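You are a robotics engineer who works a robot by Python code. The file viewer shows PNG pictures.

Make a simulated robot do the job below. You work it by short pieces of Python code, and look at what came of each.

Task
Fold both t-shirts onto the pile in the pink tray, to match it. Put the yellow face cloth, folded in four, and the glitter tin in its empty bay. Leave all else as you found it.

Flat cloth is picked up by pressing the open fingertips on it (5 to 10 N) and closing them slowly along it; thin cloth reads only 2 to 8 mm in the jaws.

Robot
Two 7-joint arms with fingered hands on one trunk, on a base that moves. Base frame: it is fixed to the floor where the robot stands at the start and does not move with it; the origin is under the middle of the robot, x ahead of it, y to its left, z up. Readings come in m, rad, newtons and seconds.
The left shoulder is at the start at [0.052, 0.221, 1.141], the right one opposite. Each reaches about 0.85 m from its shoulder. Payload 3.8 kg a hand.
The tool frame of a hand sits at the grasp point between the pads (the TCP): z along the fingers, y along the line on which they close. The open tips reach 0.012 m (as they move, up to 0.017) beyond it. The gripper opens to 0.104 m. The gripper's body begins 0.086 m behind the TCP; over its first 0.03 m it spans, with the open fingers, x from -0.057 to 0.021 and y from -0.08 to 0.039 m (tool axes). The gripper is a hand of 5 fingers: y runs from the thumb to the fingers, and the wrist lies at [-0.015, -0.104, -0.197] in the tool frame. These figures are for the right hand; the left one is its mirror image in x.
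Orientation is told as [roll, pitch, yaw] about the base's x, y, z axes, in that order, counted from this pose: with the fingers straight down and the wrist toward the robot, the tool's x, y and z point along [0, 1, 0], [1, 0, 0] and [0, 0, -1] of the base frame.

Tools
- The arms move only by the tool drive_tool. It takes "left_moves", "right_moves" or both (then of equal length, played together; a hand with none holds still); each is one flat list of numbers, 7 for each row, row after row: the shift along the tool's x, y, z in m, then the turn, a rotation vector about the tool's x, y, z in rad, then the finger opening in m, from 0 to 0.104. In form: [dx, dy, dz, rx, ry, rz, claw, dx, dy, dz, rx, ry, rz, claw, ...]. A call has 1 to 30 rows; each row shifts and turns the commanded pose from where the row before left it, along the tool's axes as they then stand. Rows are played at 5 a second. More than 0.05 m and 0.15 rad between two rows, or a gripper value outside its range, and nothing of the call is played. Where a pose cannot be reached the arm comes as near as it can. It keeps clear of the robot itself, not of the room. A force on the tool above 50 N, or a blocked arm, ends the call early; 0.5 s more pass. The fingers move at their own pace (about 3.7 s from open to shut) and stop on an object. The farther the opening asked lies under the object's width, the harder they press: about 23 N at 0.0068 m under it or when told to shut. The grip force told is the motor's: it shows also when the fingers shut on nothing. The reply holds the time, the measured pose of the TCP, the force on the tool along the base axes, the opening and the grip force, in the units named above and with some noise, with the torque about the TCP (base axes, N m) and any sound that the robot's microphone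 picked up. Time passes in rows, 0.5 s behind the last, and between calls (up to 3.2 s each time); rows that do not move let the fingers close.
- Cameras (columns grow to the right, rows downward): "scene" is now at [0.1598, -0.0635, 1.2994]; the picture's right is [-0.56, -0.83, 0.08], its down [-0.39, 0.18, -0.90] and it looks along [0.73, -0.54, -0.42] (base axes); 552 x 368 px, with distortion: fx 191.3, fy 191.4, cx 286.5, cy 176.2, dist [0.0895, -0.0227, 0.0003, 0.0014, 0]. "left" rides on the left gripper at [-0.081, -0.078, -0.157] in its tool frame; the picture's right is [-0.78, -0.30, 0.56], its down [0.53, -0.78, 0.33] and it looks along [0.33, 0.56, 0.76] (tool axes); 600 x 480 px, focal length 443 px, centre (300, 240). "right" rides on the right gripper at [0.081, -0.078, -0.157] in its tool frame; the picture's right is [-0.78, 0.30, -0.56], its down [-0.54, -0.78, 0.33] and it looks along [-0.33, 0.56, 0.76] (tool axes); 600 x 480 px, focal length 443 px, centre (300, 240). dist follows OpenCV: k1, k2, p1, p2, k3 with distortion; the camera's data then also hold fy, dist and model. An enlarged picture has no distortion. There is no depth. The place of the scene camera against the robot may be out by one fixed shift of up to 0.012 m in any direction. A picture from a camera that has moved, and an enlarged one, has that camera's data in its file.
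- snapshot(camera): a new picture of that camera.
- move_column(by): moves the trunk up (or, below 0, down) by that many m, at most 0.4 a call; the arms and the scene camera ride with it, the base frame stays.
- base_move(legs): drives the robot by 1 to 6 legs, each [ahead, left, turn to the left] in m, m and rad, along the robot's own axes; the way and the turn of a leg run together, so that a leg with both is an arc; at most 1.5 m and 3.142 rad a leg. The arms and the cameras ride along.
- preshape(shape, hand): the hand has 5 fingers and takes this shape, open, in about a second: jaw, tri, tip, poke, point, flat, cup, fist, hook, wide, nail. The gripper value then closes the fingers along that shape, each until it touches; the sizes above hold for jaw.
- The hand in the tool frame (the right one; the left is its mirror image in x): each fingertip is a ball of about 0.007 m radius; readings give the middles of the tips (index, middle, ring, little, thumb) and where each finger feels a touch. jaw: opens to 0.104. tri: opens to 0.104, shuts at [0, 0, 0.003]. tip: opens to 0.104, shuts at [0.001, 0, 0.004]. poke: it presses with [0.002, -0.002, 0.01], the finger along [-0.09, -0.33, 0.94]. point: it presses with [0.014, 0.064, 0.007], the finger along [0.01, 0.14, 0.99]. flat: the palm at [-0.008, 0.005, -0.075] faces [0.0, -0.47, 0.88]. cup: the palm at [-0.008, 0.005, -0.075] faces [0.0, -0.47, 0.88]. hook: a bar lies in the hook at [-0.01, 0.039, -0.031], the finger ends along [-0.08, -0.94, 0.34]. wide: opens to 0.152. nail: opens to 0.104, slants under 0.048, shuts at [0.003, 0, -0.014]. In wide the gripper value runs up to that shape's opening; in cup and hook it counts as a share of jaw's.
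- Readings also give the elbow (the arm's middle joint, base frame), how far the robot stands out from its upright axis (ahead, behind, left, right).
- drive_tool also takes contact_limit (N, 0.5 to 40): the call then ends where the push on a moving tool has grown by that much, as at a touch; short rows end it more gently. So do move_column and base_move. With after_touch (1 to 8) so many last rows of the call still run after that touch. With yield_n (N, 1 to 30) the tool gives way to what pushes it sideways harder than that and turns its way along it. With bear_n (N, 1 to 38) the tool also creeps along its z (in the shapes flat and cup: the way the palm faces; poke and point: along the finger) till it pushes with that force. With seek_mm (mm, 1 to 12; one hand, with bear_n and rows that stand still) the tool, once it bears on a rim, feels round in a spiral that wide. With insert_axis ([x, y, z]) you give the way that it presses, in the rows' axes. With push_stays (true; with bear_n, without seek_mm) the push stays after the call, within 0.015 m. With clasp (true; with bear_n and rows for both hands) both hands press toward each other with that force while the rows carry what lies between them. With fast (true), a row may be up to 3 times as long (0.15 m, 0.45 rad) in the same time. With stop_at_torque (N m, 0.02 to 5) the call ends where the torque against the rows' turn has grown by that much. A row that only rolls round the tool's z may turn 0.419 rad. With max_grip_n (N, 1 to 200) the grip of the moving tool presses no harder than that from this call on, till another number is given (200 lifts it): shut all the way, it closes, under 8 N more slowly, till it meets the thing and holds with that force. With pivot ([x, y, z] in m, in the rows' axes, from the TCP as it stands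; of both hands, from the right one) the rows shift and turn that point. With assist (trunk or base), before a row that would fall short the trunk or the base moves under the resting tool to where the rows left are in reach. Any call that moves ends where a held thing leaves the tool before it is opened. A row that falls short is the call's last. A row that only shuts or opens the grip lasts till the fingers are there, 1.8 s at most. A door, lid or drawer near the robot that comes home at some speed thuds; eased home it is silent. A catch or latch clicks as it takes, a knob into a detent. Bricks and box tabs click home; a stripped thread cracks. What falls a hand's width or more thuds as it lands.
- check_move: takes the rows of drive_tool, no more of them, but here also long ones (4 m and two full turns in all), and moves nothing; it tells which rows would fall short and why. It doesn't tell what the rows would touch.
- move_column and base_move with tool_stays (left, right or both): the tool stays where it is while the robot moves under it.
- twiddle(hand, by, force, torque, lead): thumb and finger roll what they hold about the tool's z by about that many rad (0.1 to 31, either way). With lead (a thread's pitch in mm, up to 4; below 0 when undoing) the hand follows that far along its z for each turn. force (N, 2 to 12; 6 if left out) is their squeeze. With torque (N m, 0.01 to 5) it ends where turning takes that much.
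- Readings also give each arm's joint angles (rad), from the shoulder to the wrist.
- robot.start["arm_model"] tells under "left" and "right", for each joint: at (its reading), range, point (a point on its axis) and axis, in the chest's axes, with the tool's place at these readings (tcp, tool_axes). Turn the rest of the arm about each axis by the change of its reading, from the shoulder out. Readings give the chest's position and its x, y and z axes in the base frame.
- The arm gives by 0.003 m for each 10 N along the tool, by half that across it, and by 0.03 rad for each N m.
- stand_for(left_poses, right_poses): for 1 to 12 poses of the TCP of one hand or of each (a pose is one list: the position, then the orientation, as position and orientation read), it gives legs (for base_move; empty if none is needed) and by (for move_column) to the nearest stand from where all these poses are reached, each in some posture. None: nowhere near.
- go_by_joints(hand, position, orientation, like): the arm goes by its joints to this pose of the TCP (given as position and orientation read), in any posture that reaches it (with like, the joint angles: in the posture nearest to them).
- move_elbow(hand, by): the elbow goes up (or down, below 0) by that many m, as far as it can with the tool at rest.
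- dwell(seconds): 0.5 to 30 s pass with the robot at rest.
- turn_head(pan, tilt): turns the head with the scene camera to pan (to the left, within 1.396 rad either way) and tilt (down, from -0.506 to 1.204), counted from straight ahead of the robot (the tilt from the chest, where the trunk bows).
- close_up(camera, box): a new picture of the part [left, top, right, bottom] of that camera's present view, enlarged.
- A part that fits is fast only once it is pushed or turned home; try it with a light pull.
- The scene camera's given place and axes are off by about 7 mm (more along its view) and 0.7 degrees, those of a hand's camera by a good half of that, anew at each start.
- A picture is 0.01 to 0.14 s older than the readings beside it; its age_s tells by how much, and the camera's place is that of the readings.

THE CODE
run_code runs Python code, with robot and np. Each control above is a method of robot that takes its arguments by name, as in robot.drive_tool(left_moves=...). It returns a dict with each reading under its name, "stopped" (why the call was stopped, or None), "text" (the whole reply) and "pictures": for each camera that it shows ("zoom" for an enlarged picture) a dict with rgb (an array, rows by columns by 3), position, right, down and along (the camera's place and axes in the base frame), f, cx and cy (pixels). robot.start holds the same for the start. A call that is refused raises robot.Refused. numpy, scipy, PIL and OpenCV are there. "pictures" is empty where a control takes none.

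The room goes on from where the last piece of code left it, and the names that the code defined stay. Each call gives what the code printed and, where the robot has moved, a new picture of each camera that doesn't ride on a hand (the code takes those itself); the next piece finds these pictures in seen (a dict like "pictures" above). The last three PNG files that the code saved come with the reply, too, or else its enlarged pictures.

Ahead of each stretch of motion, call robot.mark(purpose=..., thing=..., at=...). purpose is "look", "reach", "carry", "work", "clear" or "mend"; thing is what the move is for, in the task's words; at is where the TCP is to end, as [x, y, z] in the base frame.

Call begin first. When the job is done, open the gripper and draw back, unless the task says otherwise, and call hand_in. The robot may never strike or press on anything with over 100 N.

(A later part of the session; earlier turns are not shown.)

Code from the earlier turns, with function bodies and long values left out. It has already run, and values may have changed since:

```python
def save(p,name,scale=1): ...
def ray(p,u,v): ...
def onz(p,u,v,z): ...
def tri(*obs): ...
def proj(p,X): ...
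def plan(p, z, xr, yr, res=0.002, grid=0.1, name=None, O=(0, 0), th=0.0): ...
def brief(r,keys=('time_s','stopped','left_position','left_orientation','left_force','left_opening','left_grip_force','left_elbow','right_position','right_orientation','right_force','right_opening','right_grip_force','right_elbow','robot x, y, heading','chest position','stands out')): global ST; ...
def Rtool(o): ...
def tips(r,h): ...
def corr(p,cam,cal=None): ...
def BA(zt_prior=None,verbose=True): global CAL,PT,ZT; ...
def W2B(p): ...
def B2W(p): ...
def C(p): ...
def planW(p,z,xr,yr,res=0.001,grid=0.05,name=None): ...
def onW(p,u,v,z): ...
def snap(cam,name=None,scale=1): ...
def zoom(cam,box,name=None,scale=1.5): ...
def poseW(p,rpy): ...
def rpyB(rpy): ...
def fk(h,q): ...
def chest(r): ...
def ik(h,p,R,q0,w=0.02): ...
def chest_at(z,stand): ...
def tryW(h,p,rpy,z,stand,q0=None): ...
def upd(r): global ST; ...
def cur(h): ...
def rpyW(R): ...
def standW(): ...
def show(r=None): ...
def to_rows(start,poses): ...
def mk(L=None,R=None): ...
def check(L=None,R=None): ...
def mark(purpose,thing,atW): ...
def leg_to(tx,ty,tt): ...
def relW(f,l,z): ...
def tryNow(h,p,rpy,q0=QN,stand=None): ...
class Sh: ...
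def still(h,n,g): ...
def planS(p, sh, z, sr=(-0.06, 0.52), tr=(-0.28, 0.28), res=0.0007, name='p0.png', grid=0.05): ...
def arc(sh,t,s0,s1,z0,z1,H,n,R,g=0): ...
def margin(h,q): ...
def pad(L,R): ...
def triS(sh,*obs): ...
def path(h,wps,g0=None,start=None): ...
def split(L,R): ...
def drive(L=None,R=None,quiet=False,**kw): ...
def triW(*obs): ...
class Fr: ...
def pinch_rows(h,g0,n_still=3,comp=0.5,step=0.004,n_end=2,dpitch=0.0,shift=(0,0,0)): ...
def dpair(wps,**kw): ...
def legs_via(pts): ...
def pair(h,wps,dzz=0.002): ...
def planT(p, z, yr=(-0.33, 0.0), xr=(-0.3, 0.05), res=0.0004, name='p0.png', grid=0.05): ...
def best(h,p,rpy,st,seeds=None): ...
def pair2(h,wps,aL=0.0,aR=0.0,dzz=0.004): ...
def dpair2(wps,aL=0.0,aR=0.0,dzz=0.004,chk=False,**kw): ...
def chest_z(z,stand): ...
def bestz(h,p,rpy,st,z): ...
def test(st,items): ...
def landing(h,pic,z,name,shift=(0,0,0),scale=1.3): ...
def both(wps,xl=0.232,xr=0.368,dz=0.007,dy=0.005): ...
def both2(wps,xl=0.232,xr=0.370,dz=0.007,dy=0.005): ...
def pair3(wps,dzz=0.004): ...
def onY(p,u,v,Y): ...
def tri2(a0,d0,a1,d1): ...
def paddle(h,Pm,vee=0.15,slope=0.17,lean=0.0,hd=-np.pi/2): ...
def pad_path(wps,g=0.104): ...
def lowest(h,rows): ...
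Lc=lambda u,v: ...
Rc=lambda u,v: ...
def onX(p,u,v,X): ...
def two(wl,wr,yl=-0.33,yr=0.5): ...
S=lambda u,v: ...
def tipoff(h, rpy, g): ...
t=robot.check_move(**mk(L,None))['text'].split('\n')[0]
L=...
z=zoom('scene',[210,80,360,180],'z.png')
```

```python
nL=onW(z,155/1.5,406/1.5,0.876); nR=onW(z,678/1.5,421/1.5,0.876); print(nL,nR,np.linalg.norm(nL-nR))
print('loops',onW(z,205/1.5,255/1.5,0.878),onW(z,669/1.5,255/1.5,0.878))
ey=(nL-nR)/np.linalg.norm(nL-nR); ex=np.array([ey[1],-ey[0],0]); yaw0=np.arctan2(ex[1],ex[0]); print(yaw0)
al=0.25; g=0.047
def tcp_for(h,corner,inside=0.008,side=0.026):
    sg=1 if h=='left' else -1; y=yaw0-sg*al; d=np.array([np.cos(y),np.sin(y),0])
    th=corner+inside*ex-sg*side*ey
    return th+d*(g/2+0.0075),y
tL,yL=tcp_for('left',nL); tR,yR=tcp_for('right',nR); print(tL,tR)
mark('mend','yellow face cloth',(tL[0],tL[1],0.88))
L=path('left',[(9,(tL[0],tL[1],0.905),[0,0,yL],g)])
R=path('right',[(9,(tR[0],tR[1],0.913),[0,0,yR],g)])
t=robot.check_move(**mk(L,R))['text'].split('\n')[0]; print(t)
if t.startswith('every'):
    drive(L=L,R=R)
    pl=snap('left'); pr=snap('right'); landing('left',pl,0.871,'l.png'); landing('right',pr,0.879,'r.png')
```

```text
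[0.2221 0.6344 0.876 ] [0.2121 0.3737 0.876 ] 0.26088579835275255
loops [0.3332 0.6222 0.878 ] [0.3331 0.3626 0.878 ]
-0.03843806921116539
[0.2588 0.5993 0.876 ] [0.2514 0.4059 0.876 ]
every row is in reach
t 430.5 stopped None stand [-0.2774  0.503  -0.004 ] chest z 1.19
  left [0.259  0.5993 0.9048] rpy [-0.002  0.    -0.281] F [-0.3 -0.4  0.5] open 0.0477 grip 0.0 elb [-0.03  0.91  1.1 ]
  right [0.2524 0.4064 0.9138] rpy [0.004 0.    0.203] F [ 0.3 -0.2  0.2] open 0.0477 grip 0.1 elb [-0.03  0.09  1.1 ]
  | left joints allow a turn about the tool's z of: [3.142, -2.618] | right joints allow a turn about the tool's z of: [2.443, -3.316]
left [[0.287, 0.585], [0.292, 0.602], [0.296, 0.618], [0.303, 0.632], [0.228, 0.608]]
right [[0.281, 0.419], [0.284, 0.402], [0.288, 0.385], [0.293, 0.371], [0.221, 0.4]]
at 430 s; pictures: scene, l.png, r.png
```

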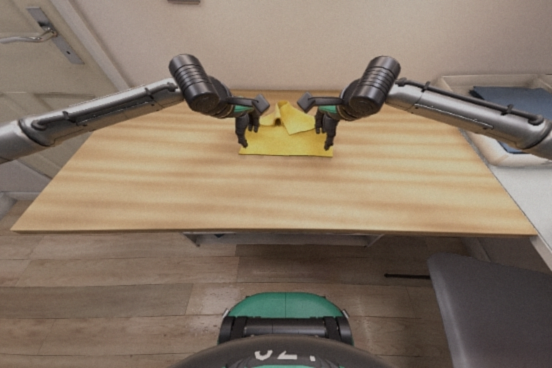

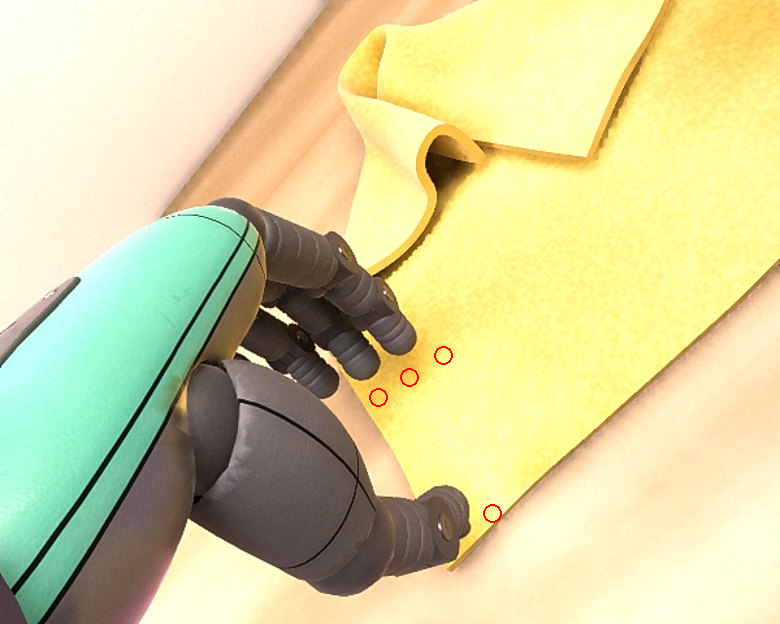

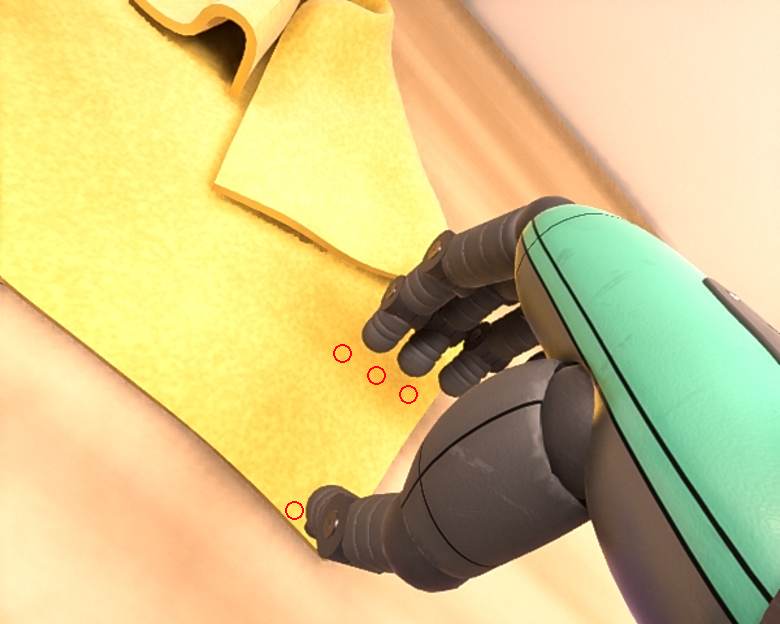

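```python
L=path('left',[(3,(tL[0]+0.004,tL[1],0.883),[0,-0.04,yL],g)])
R=path('right',[(3,(tR[0]+0.003,tR[1],0.892),[0,-0.04,yR],g)])
drive(L=L,R=R,quiet=True)
drive(L=pinch_rows('left',g,n_still=6,comp=0.1),R=pinch_rows('right',g,n_still=6,comp=0.1),bear_n=6.5,max_grip_n=18)
pl=snap('left','l.png',1.3); pr=snap('right','r.png',1.3)
z=zoom('scene',[210,80,360,180],'z.png')
```

```text
t 438.0 stopped None stand [-0.2774  0.503  -0.004 ] chest z 1.19
  left [0.267  0.5967 0.8742] rpy [ 0.002 -0.047 -0.293] F [-0.7 -0.7  6.2] open 0.0118 grip 18.3 elb [-0.04  0.91  1.08]
  right [0.258  0.4072 0.8824] rpy [-0.003 -0.047  0.222] F [-0.  -0.2  7. ] open 0.01 grip 18.2 elb [-0.03  0.1   1.09]
  | left_mean force: [0.66, -1.03, 6.18] | right_mean force: [-0.45, 0.58, 6.63] | left joints allow a turn about the tool's z of: [2.618, -2.618] | right joints allow a turn about the tool's z of: [2.443, -3.316]
at 438 s; pictures: scene, l.png, r.png, z.png
```

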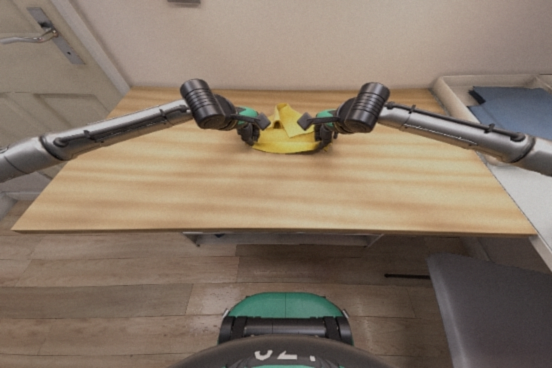

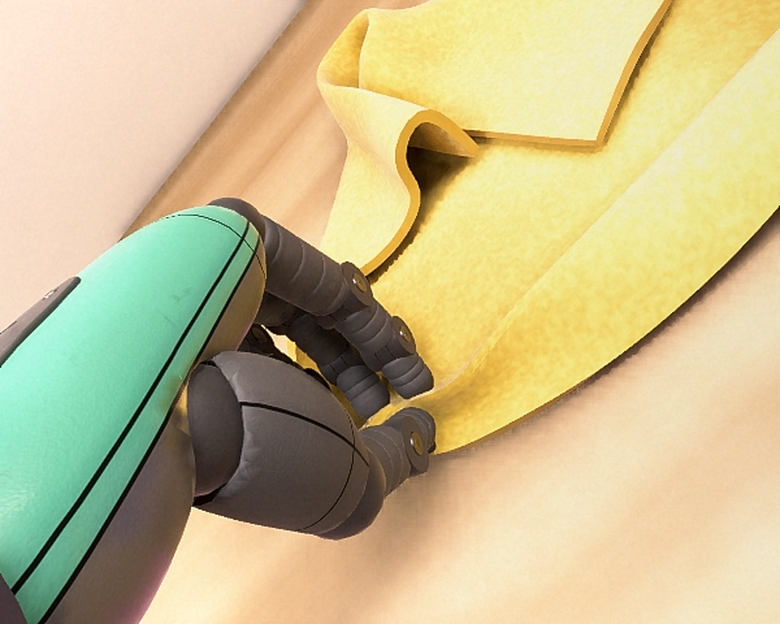

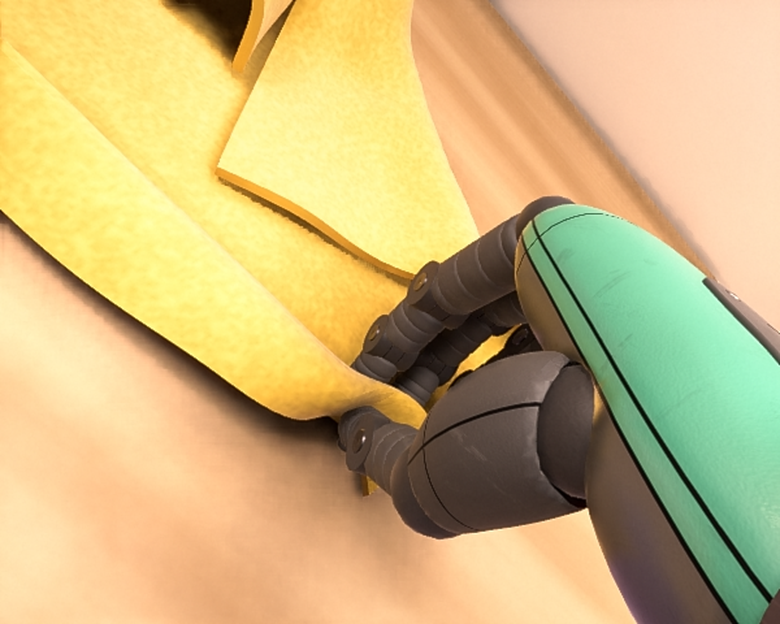

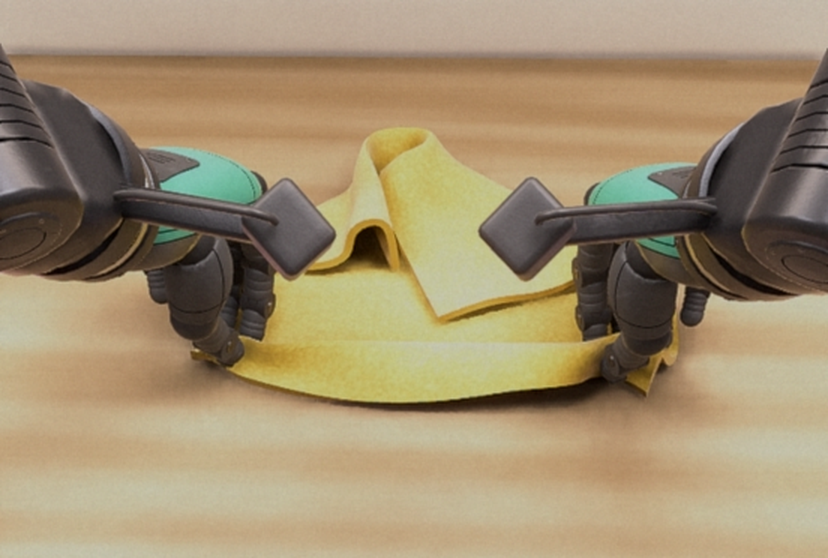

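```python
pL,_=cur('left'); pR,_=cur('right')
def two2(wps,yl=-0.29,yr=0.215,YL=0.598,YR=0.405,dx=-0.008,dz=0.008):
    L=path('left',[(n,(x,YL,zz),[0,pt,yl],g_) for n,x,zz,pt,g_ in wps],g0=0)
    R=path('right',[(n,(x+dx,YR,zz+dz),[0,pt,yr],g_) for n,x,zz,pt,g_ in wps],g0=0)
    return L,R
L,R=two2([(1,0.267,0.875,-0.047,0),(3,0.269,0.89,-0.05,0),(4,0.295,0.97,-0.15,0),(4,0.33,1.06,-0.27,0),(3,0.35,1.105,-0.33,0)])
t=robot.check_move(**mk(L,R))['text'].split('\n')[0]; print(t)
if t.startswith('every'):
    drive(L=L,R=R,max_grip_n=20)
    pl=snap('left','l.png',1.0); pr=snap('right','r.png',1.0)
    z=zoom('scene',[190,10,390,160],'z.png')
```

```text
every row is in reach
t 441.5 stopped None stand [-0.2774  0.503  -0.004 ] chest z 1.19
  left [0.3516 0.598  1.1012] rpy [ 0.002 -0.328 -0.287] F [-0.8 -1.   0.3] open 0.0063 grip 19.6 elb [-0.    0.89  1.15]
  right [0.3445 0.4042 1.1088] rpy [ 0.    -0.323  0.208] F [0.5 1.  0.3] open 0.0078 grip 20.1 elb [-0.    0.11  1.16]
  | left joints allow a turn about the tool's z of: [1.92, -2.443] | right joints allow a turn about the tool's z of: [2.443, -2.094]
at 442 s; pictures: scene, l.png, r.png, z.png
```

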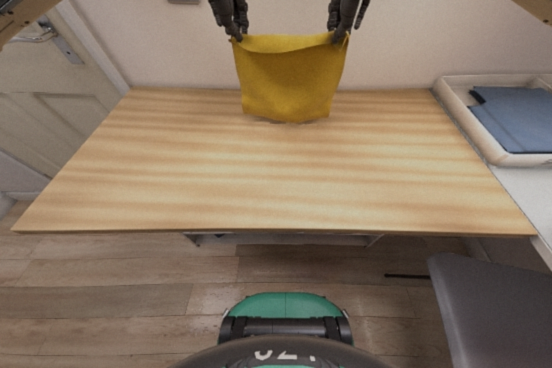

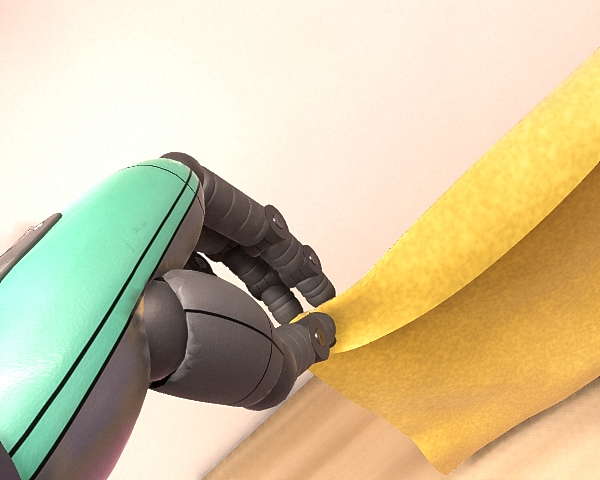

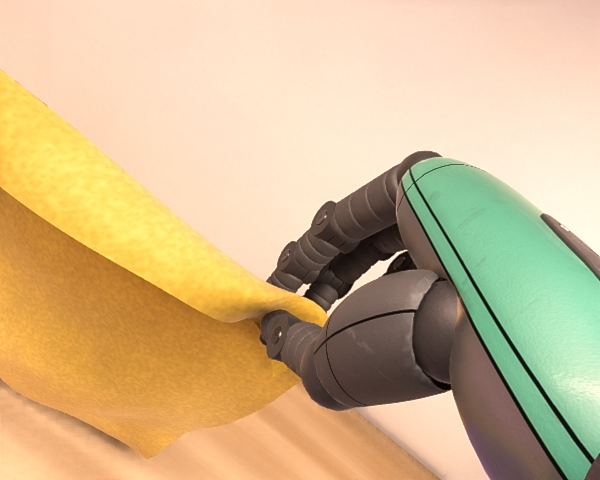

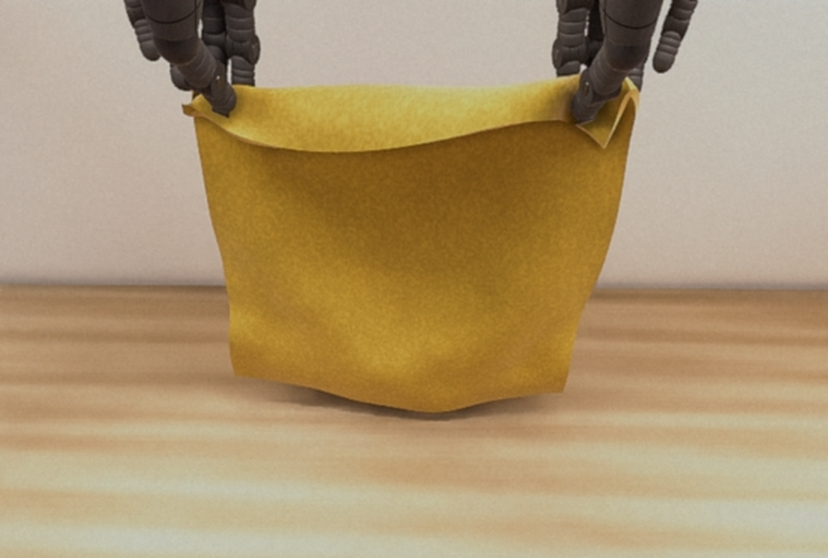

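```python
S=lambda u,v:(z,u/1.5,v/1.5)
print('BL',triW(S(234,376),(pl,447,475)))
print('BR',triW(S(565,392),(pr,149,458)))
print('mid',onW(z,435/1.5,412/1.5,0.876),onW(z,435/1.5,418/1.5,0.872))
print('TL',onX(z,182/1.5,108/1.5,0.335),'TR',onX(z,604/1.5,148/1.5,0.33),onX(z,632/1.5,78/1.5,0.34))
```

```text
BL (array([0.3624, 0.6336, 0.9049]), array([0.0003, 0.0003]))
BR (array([0.3684, 0.37  , 0.8845]), array([0.0033, 0.0033]))
mid [0.3542 0.4732 0.876 ] [0.3516 0.4731 0.872 ]
TL [0.335  0.6225 1.1021] TR [0.33   0.3843 1.0836] [0.34   0.3742 1.1145]
at 442 s; pictures: none, as the robot has not moved
```

```python
mark('work','yellow face cloth',(0.31,0.598,0.895))
L,R=two2([(2,0.33,1.088,-0.3,0),(3,0.29,1.05,-0.25,0),(3,0.245,1.003,-0.2,0),(3,0.218,0.965,-0.15,0)],dz=0.009)
t=robot.check_move(**mk(L,R))['text'].split('\n')[0]; print(t)
if t.startswith('every'):
    drive(L=L,R=R)
    pl=snap('left','l.png',1.0); pr=snap('right','r.png',1.0)
    z=zoom('scene',[210,70,370,180],'z.png')
```

```text
every row is in reach
t 444.9 stopped None stand [-0.2774  0.503  -0.004 ] chest z 1.1897
  left [0.2169 0.5983 0.965 ] rpy [-0.002 -0.145 -0.288] F [-0.2 -0.4  0. ] open 0.0056 grip 19.8 elb [-0.06  0.94  1.11]
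  right [0.2099 0.4051 0.9734] rpy [-0.002 -0.15   0.215] F [0.2 0.3 0.1] open 0.0074 grip 19.9 elb [-0.05  0.06  1.12]
  | left joints allow a turn about the tool's z of: [3.665, -2.094] | right joints allow a turn about the tool's z of: [1.92, -3.84]
at 445 s; pictures: scene, l.png, r.png, z.png
```

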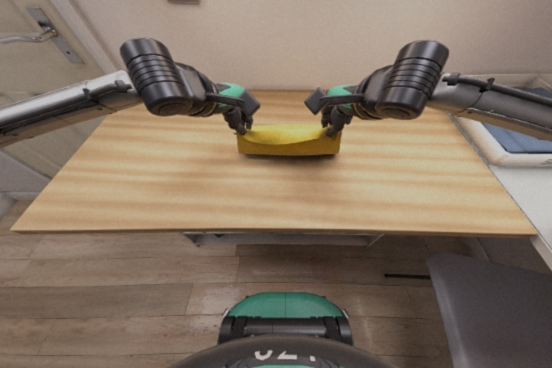

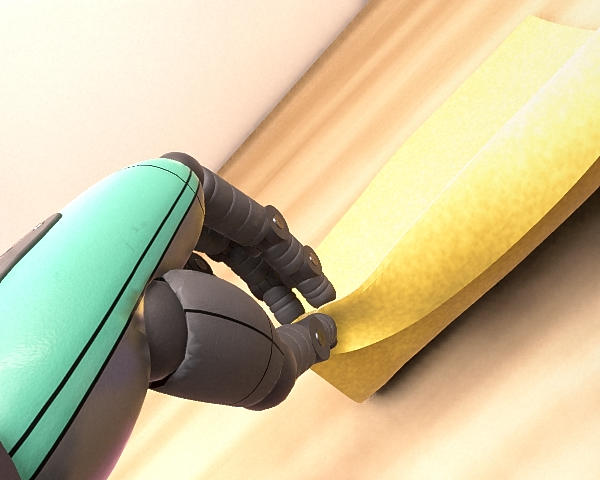

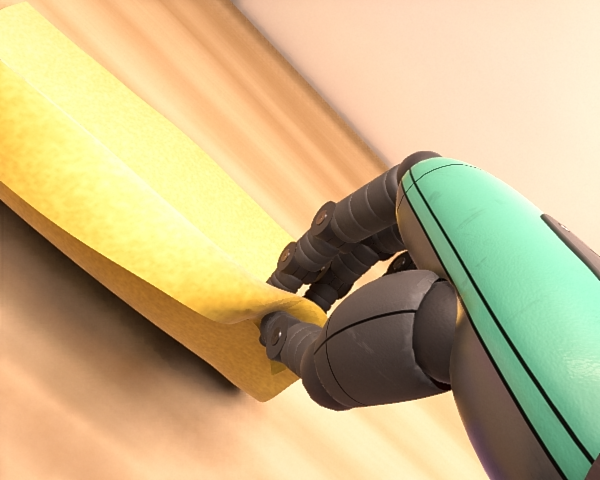

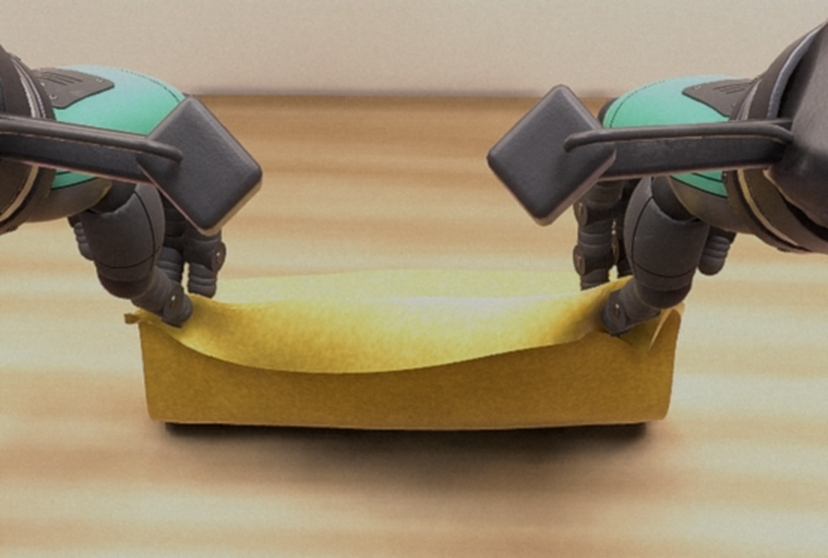

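```python
print('far R (left cam)',onW(pl,531,15,0.871),'edge',onW(pl,450,118,0.871),onW(pl,360,200,0.871),onW(pl,322,245,0.871))
print('far L (right cam)',onW(pr,27,2,0.879),'edge',onW(pr,120,80,0.879),onW(pr,220,170,0.879),onW(pr,295,238,0.879))
print('scene',onW(z,225/1.5,277/1.5,0.876),onW(z,400/1.5,269/1.5,0.876),onW(z,570/1.5,271/1.5,0.876))
print('fold',onW(z,150/1.5,420/1.5,0.89),onW(z,665/1.5,420/1.5,0.89),onW(pl,362,403,0.89),onW(pr,263,402,0.898))
```

```text
far R (left cam) [0.3475 0.3678 0.871 ] edge [0.3347 0.4593 0.871 ] [0.3436 0.546  0.871 ] [0.3396 0.591  0.871 ]
far L (right cam) [0.3343 0.6413 0.879 ] edge [0.341  0.5681 0.879 ] [0.3444 0.475  0.879 ] [0.3467 0.3968 0.879 ]
scene [0.3401 0.6051 0.876 ] [0.3474 0.4987 0.876 ] [0.3455 0.3948 0.876 ]
fold [0.2111 0.6293 0.89  ] [0.211  0.3606 0.89  ] [0.2134 0.627  0.89  ] [0.2115 0.3661 0.898 ]
at 445 s; pictures: none, as the robot has not moved
```

```python
L=path('left',[(3,(0.252,0.598,0.945),[0,-0.08,-0.29],0),(3,(0.283,0.598,0.91),[0,0.02,-0.29],0),(2,(0.29,0.598,0.895),[0,0.05,-0.29],0)],g0=0)
R=path('right',[(3,(0.252,0.405,0.955),[0,-0.08,0.23],0),(3,(0.291,0.405,0.919),[0,0.02,0.27],0),(2,(0.299,0.405,0.904),[0,0.05,0.28],0)],g0=0)
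t=robot.check_move(**mk(L,R))['text'].split('\n')[0]; print(t)
if t.startswith('every'):
    drive(L=L,R=R)
    pl=snap('left','l.png',1.3); pr=snap('right','r.png',1.3)
    z=zoom('scene',[210,80,370,180],'z.png')
```

```text
every row is in reach
t 447.1 stopped None stand [-0.2774  0.503  -0.004 ] chest z 1.1895
  left [0.2906 0.5978 0.8951] rpy [ 0.001  0.049 -0.297] F [-0.2 -1.1  0.8] open 0.0056 grip 20.2 elb [-0.01  0.89  1.09]
  right [0.299  0.4052 0.904 ] rpy [0.002 0.047 0.281] F [-0.1  0.6  0.3] open 0.0078 grip 20.1 elb [-0.01  0.12  1.1 ]
  | left joints allow a turn about the tool's z of: [1.92, -2.269] | right joints allow a turn about the tool's z of: [2.094, -1.745]
at 447 s; pictures: scene, l.png, r.png, z.png
```

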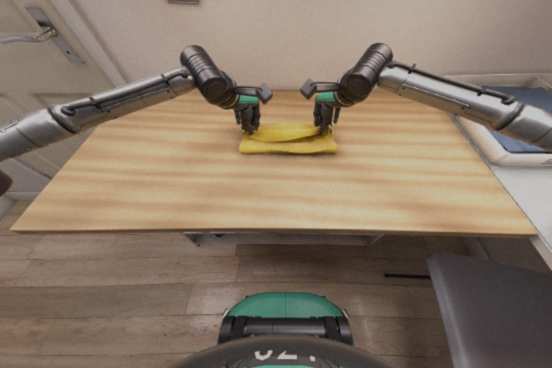

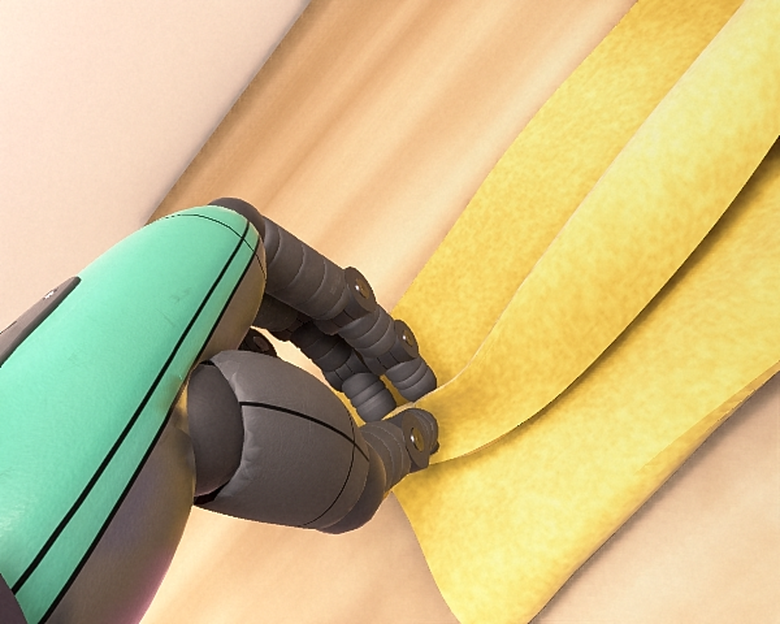

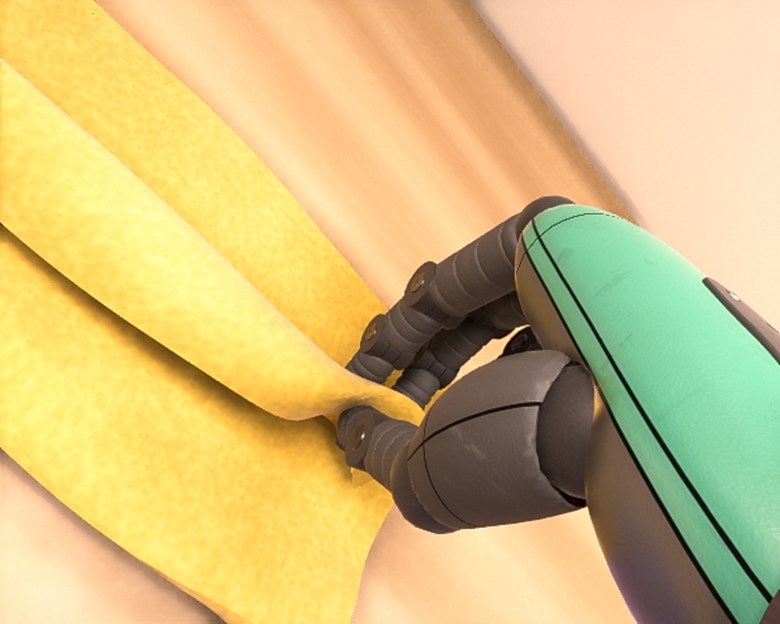

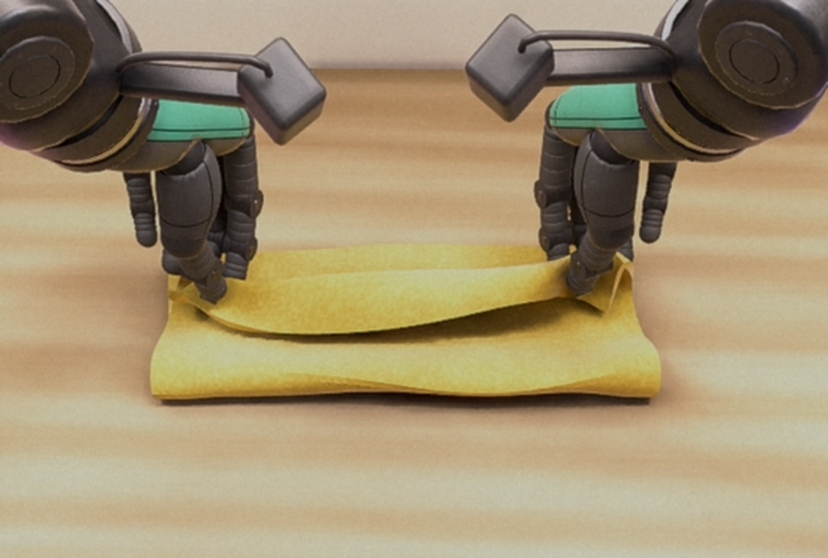

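```python
print('fold',[np.round(onW(z,u/1.5,v/1.5,0.878),3).tolist() for u,v in [(155,397),(300,395),(450,395),(657,395)]])
print('far',[np.round(onW(z,u/1.5,v/1.5,0.876),3).tolist() for u,v in [(260,250),(400,243),(535,247)]])
print('L cam far',onW(pl,400/1.3,305/1.3,0.871),'fold',onW(pl,530/1.3,622/1.3,0.88))
print('R cam far',onW(pr,380/1.3,300/1.3,0.879),'fold',onW(pr,215/1.3,622/1.3,0.888))
```

```text
fold [[0.221, 0.629, 0.878], [0.223, 0.552, 0.878], [0.223, 0.472, 0.878], [0.223, 0.362, 0.878]]
far [[0.342, 0.583, 0.876], [0.348, 0.499, 0.876], [0.344, 0.417, 0.876]]
L cam far [0.3421 0.5804 0.871 ] fold [0.2245 0.6133 0.88  ]
R cam far [0.3486 0.4242 0.879 ] fold [0.2252 0.4006 0.888 ]
at 447 s; pictures: none, as the robot has not moved
```

```python
mark('clear','yellow face cloth',(0.36,0.62,0.95))
L=path('left',[(1,(0.29,0.598,0.896),None,0.016),(3,(0.302,0.597,0.898),None,0.032),(3,(0.345,0.6,0.903),None,0.04),(3,(0.37,0.625,0.95),[0,0,-0.3],0.05)],g0=0)
R=path('right',[(1,(0.299,0.405,0.905),None,0.016),(3,(0.31,0.406,0.907),None,0.032),(3,(0.353,0.403,0.912),None,0.04),(3,(0.375,0.38,0.96),[0,0,0.35],0.05)],g0=0)
t=robot.check_move(**mk(L,R))['text'].split('\n')[0]; print(t)
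if t.startswith('every'):
    drive(L=L,R=R)
    pl=snap('left','l.png',1.3); pr=snap('right','r.png',1.3)
    z=zoom('scene',[220,90,360,180],'z.png')
```

```text
every row is in reach
t 449.6 stopped None stand [-0.2774  0.503  -0.004 ] chest z 1.189
  left [0.3701 0.6259 0.95  ] rpy [-0.003  0.    -0.3  ] F [-0.5 -0.3  0.4] open 0.0488 grip 0.0 elb [0.01 0.86 1.12]
  right [0.375  0.38   0.9603] rpy [-0.003  0.009  0.351] F [ 0.2 -0.2  0.1] open 0.0492 grip 0.0 elb [0.01 0.14 1.13]
  | left joints allow a turn about the tool's z of: [1.222, -1.745] | right joints allow a turn about the tool's z of: [1.745, -1.047]
at 450 s; pictures: scene, l.png, r.png, z.png
```

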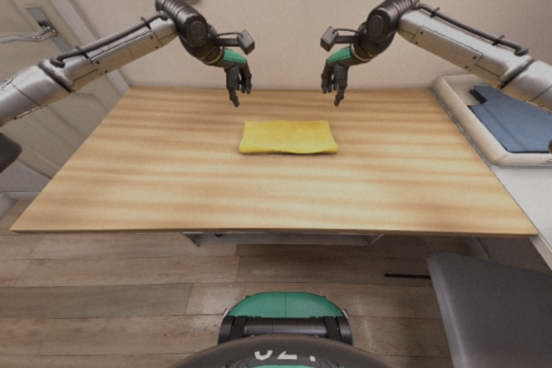

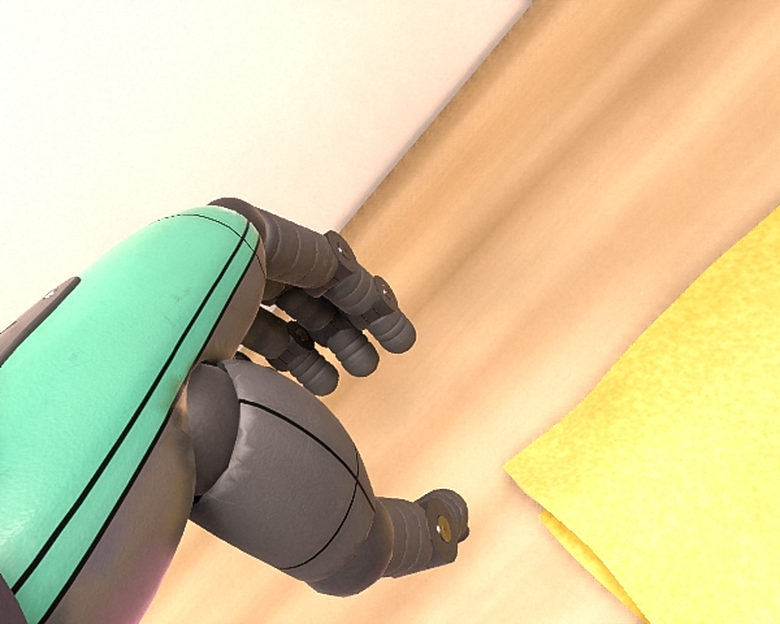

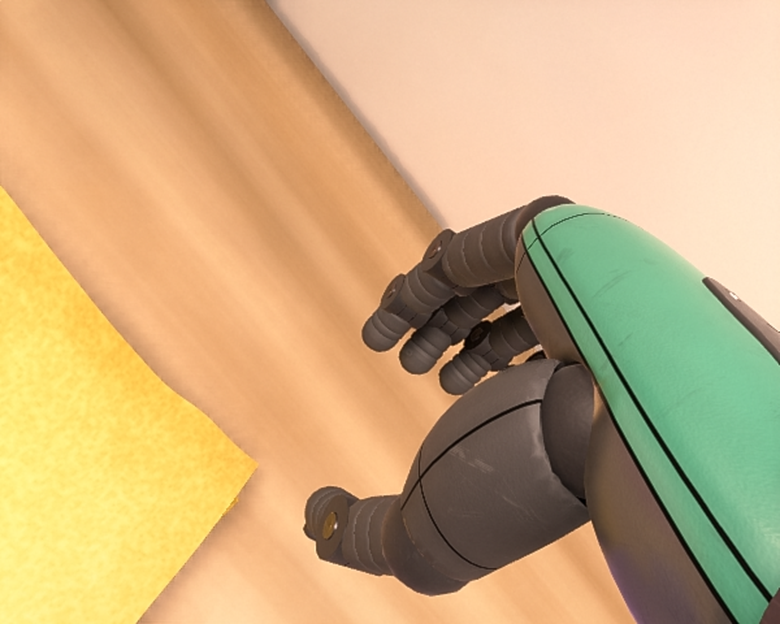

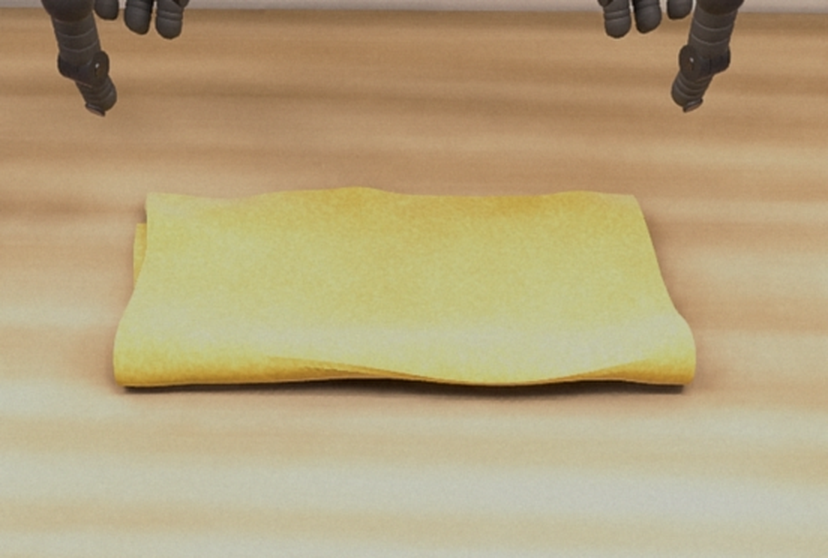

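```python
print('top FL',onW(pl,503/1.3,467/1.3,0.875),'bot FL',onW(pl,539/1.3,515/1.3,0.871))
print('top FR',onW(pr,259/1.3,466/1.3,0.883),'bot FR',onW(pr,238/1.3,500/1.3,0.879))
print('scene',[np.round(onW(z,u/1.5,v/1.5,zz),3).tolist() for u,v,zz in [(147,194,0.881),(136,223,0.876),(634,195,0.881),(115,372,0.882),(695,370,0.882)]])
planW(z,0.88,(0.18,0.40),(0.33,0.67),0.0004,name='p0.png')
```

```text
top FL [0.365  0.6317 0.875 ] bot FL [0.3419 0.6341 0.871 ]
top FR [0.3618 0.38   0.883 ] bot FR [0.3476 0.3757 0.879 ]
scene [[0.353, 0.632, 0.881], [0.336, 0.636, 0.876], [0.353, 0.373, 0.881], [0.225, 0.63, 0.882], [0.226, 0.36, 0.882]]
at 450 s; pictures: p0.png
```

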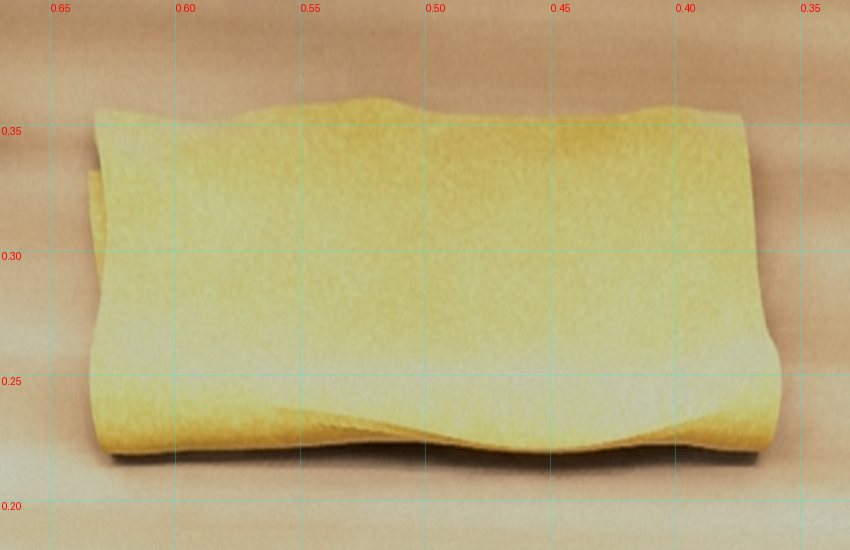

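```python
g=0.07
mark('reach','yellow face cloth',(0.286,0.497,0.88))
L=path('left',[(5,(0.32,0.56,0.965),[0,0,-1.0],0.062),(5,(0.286,0.497,0.912),[0,-0.02,-np.pi/2],g)])
R=path('right',[(10,(0.19,0.25,1.06),[0,-0.3,0.3],0.07)])
t=robot.check_move(**mk(L,R))['text'].split('\n')[0]; print(t)
if t.startswith('every'):
    drive(L=L,R=R)
    pl=snap('left'); landing('left',pl,0.876,'l.png')
    z=zoom('scene',[220,90,360,180],'z.png')
```

```text
every row is in reach
t 452.1 stopped None stand [-0.2774  0.503  -0.004 ] chest z 1.1892
  left [0.2866 0.496  0.9118] rpy [ 0.002 -0.024 -1.569] F [-0.1 -0.3  0.5] open 0.0681 grip 0.0 elb [0.03 0.79 1.09]
  right [0.1901 0.2496 1.0585] rpy [ 0.    -0.302  0.299] F [0.5 0.1 0.1] open 0.0699 grip 0.1 elb [-0.22 -0.01  1.19]
  | left joints allow a turn about the tool's z of: [0.524, -3.142] | right joints allow a turn about the tool's z of: [2.269, -3.491]
left [[0.282, 0.455], [0.297, 0.454], [0.315, 0.454], [0.329, 0.456], [0.287, 0.539]]
at 452 s; pictures: scene, l.png, z.png
```

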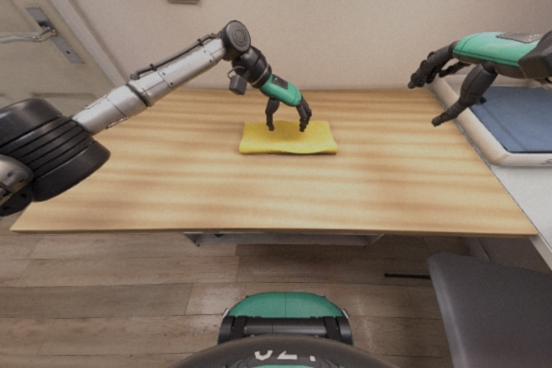

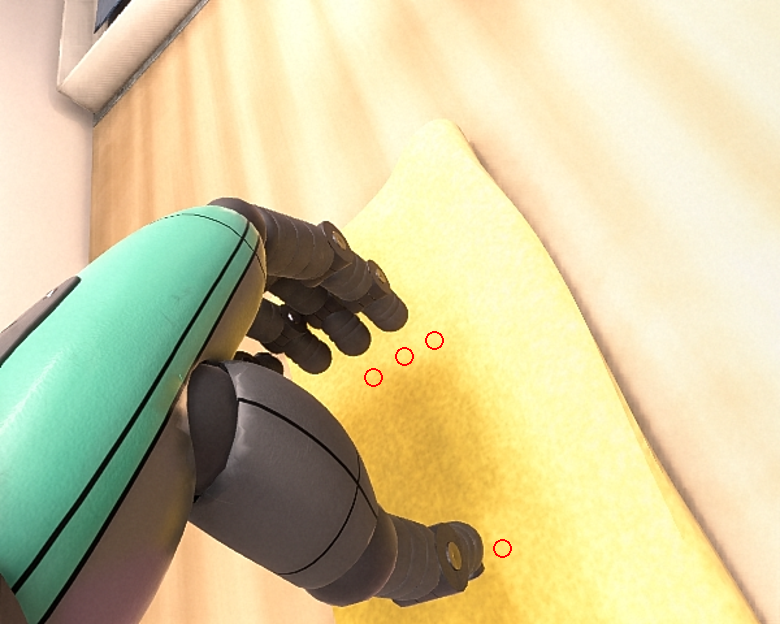

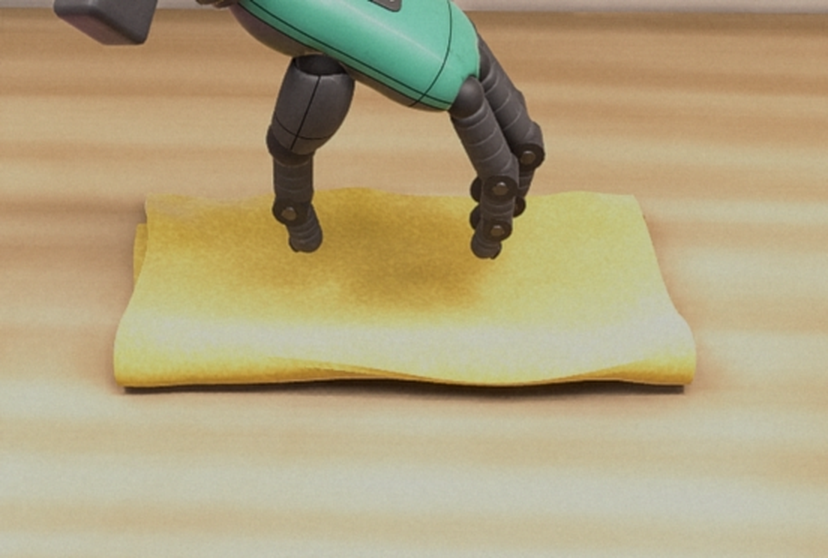

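```python
drive(L=path('left',[(3,(0.285,0.4925,0.887),[0,-0.03,-np.pi/2],g)]),quiet=True)
drive(L=pinch_rows('left',g,n_still=5,comp=0.0,step=0.0045),bear_n=7,max_grip_n=20)
pl=snap('left','l.png',1.3)
z=zoom('scene',[230,95,350,175],'z.png')
```

```text
t 459.9 stopped None stand [-0.2774  0.503  -0.004 ] chest z 1.1892
  left [0.2857 0.4925 0.8781] rpy [ 0.005 -0.03  -1.566] F [ 0.3 -0.5  6.6] open 0.0166 grip 20.0 elb [0.03 0.79 1.08]
  right [0.1896 0.2495 1.0589] rpy [ 0.    -0.302  0.299] F [ 0.4 -0.3  0.3] open 0.0699 grip 0.1 elb [-0.22 -0.01  1.19]
  | left_mean force: [0.37, -0.52, 5.9] | right_mean force: [0.21, 0.37, 0.28] | left joints allow a turn about the tool's z of: [0.524, -3.142]
at 460 s; pictures: scene, l.png, z.png
```

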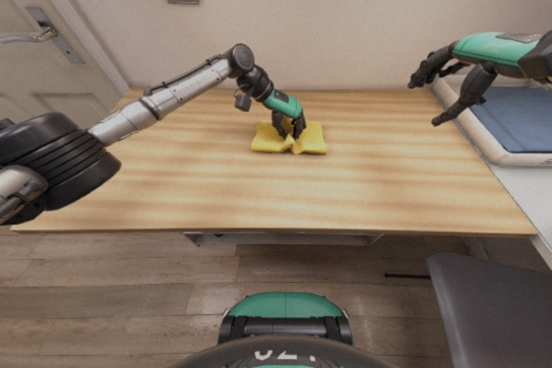

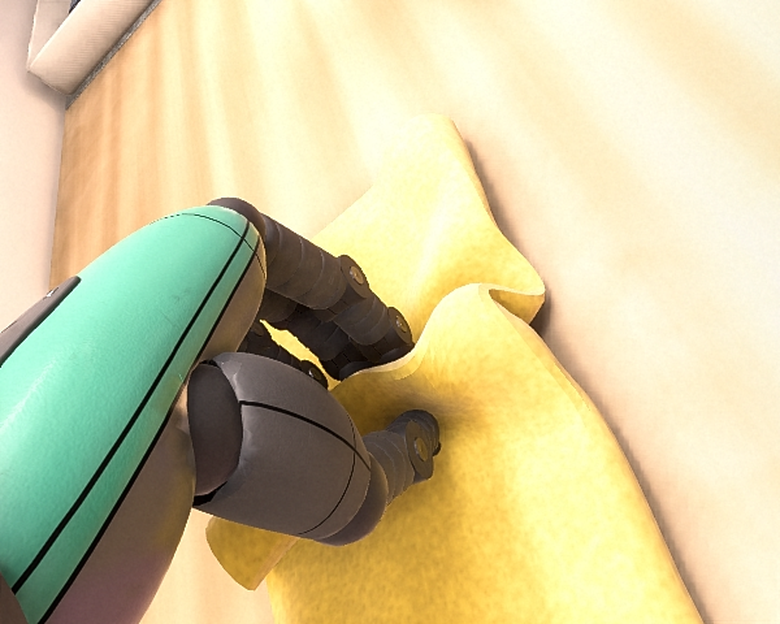

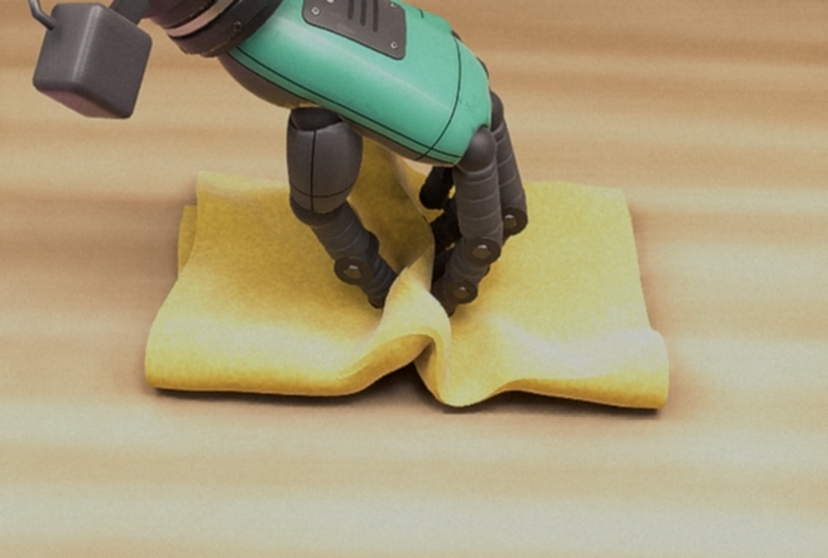

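```python
mark('carry','yellow face cloth',(-0.335,-0.1,0.91))
L=path('left',[(3,(0.285,0.4925,0.90),None,0),(5,(0.28,0.4925,1.0),[0,-0.05,-np.pi/2],0),(2,(0.27,0.4925,1.03),[0,-0.08,-1.45],0)],g0=0)
drive(L=L)
pl=snap('left','l.png',1.3); pr=snap('right','r.png',1.0)
z=zoom('scene',[230,30,350,160],'z.png')
```

```text
t 462.4 stopped None stand [-0.2774  0.503  -0.004 ] chest z 1.1893
  left [0.2696 0.4917 1.0259] rpy [-0.003 -0.072 -1.454] F [-0.5 -0.3 -0.1] open 0.0141 grip 19.8 elb [0.03 0.82 1.12]
  right [0.1902 0.2494 1.0586] rpy [ 0.    -0.302  0.299] F [ 0.5 -0.1  0.3] open 0.0699 grip 0.2 elb [-0.22 -0.01  1.19]
  | left joints allow a turn about the tool's z of: [1.047, -3.316]
at 463 s; pictures: scene, l.png, r.png, z.png
```

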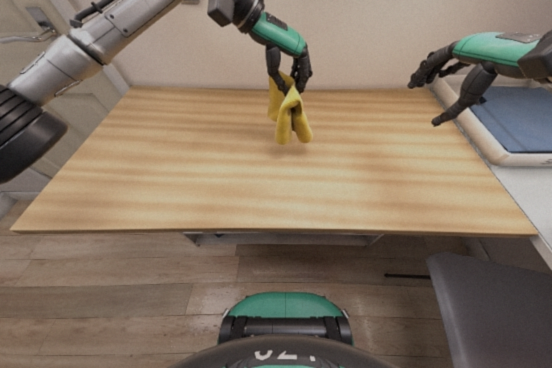

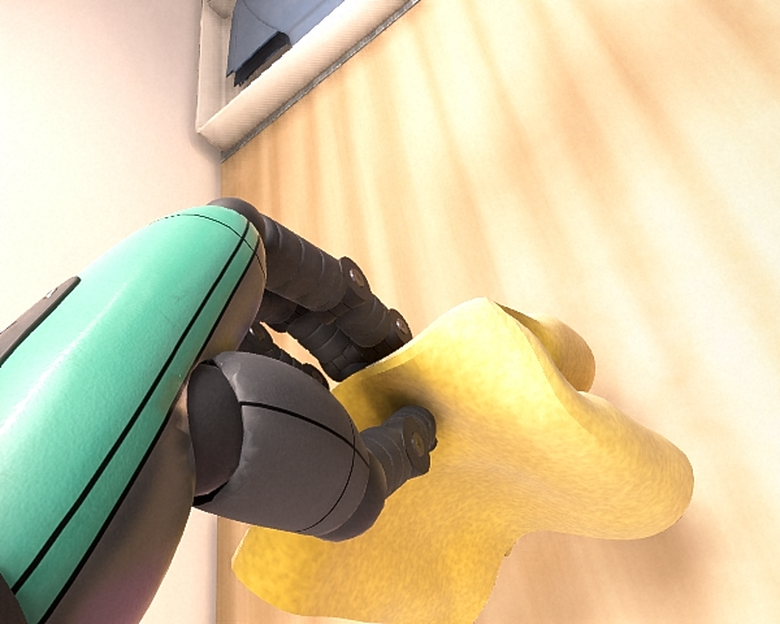

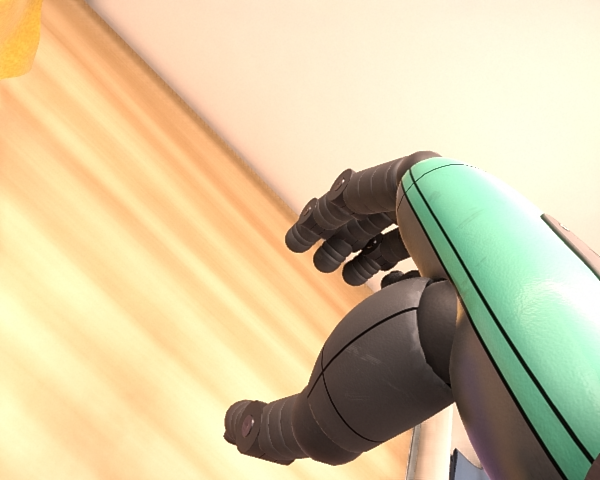

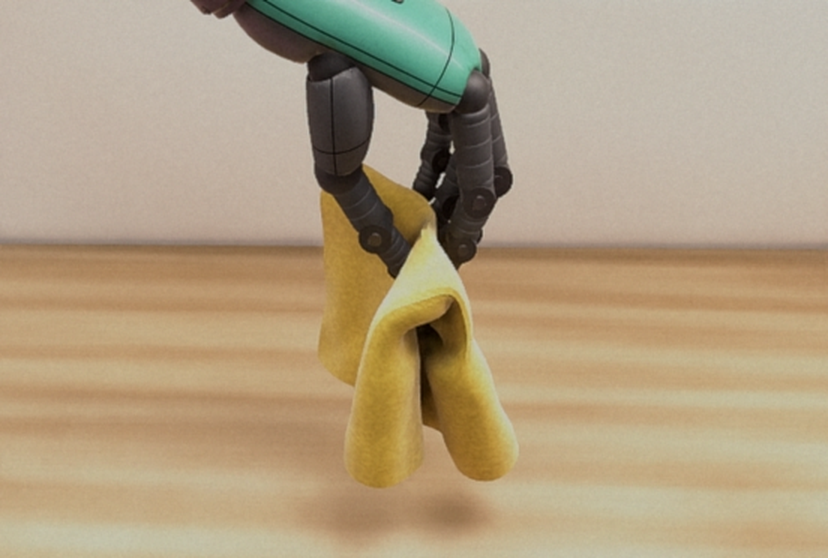

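```python
L=path('left',[(11,(0.175,0.47,1.11),[0,-0.1,-0.1],0)],g0=0)
t=robot.check_move(**mk(L,None))['text'].split('\n')[0]; print(t)
if t.startswith('every'):
    drive(L=L)
    upd(robot.base_move(legs=legs_via([(-0.29,0.45,-1.2),(-0.295,0.33,-1.571)]))); show()
    pl=snap('left','l.png',1.3); pr=snap('right','r.png',1.3)
    z=zoom('scene',[170,50,400,220],'z.png')
```

```text
every row is in reach
t 467.2 stopped None stand [-0.2774  0.503  -0.004 ] chest z 1.1894
  left [0.1753 0.4702 1.1102] rpy [-0.002 -0.101 -0.096] F [-0.3 -0.3  0.2] open 0.0133 grip 19.6 elb [0.04 0.81 1.19]
  right [0.1901 0.2491 1.0584] rpy [ 0.    -0.302  0.299] F [ 0.4 -0.3  0.3] open 0.0699 grip 0.1 elb [-0.22 -0.01  1.19]
  | left joints allow a turn about the tool's z of: [3.84, -2.269]
t 472.3 stopped None stand [-0.2934  0.3275 -1.567 ] chest z 1.1891
  left [-0.321  -0.1256  1.1098] rpy [ 0.002 -0.099 -1.66 ] F [0.1 0.5 0.3] open 0.0122 grip 19.7 elb [0.02 0.01 1.19]
  right [-0.5416 -0.1412  1.058 ] rpy [ 0.001 -0.307 -1.265] F [-0.1 -0.6  0.2] open 0.0699 grip 0.1 elb [-0.81  0.27  1.19]
at 473 s; pictures: scene, l.png, r.png, z.png
```

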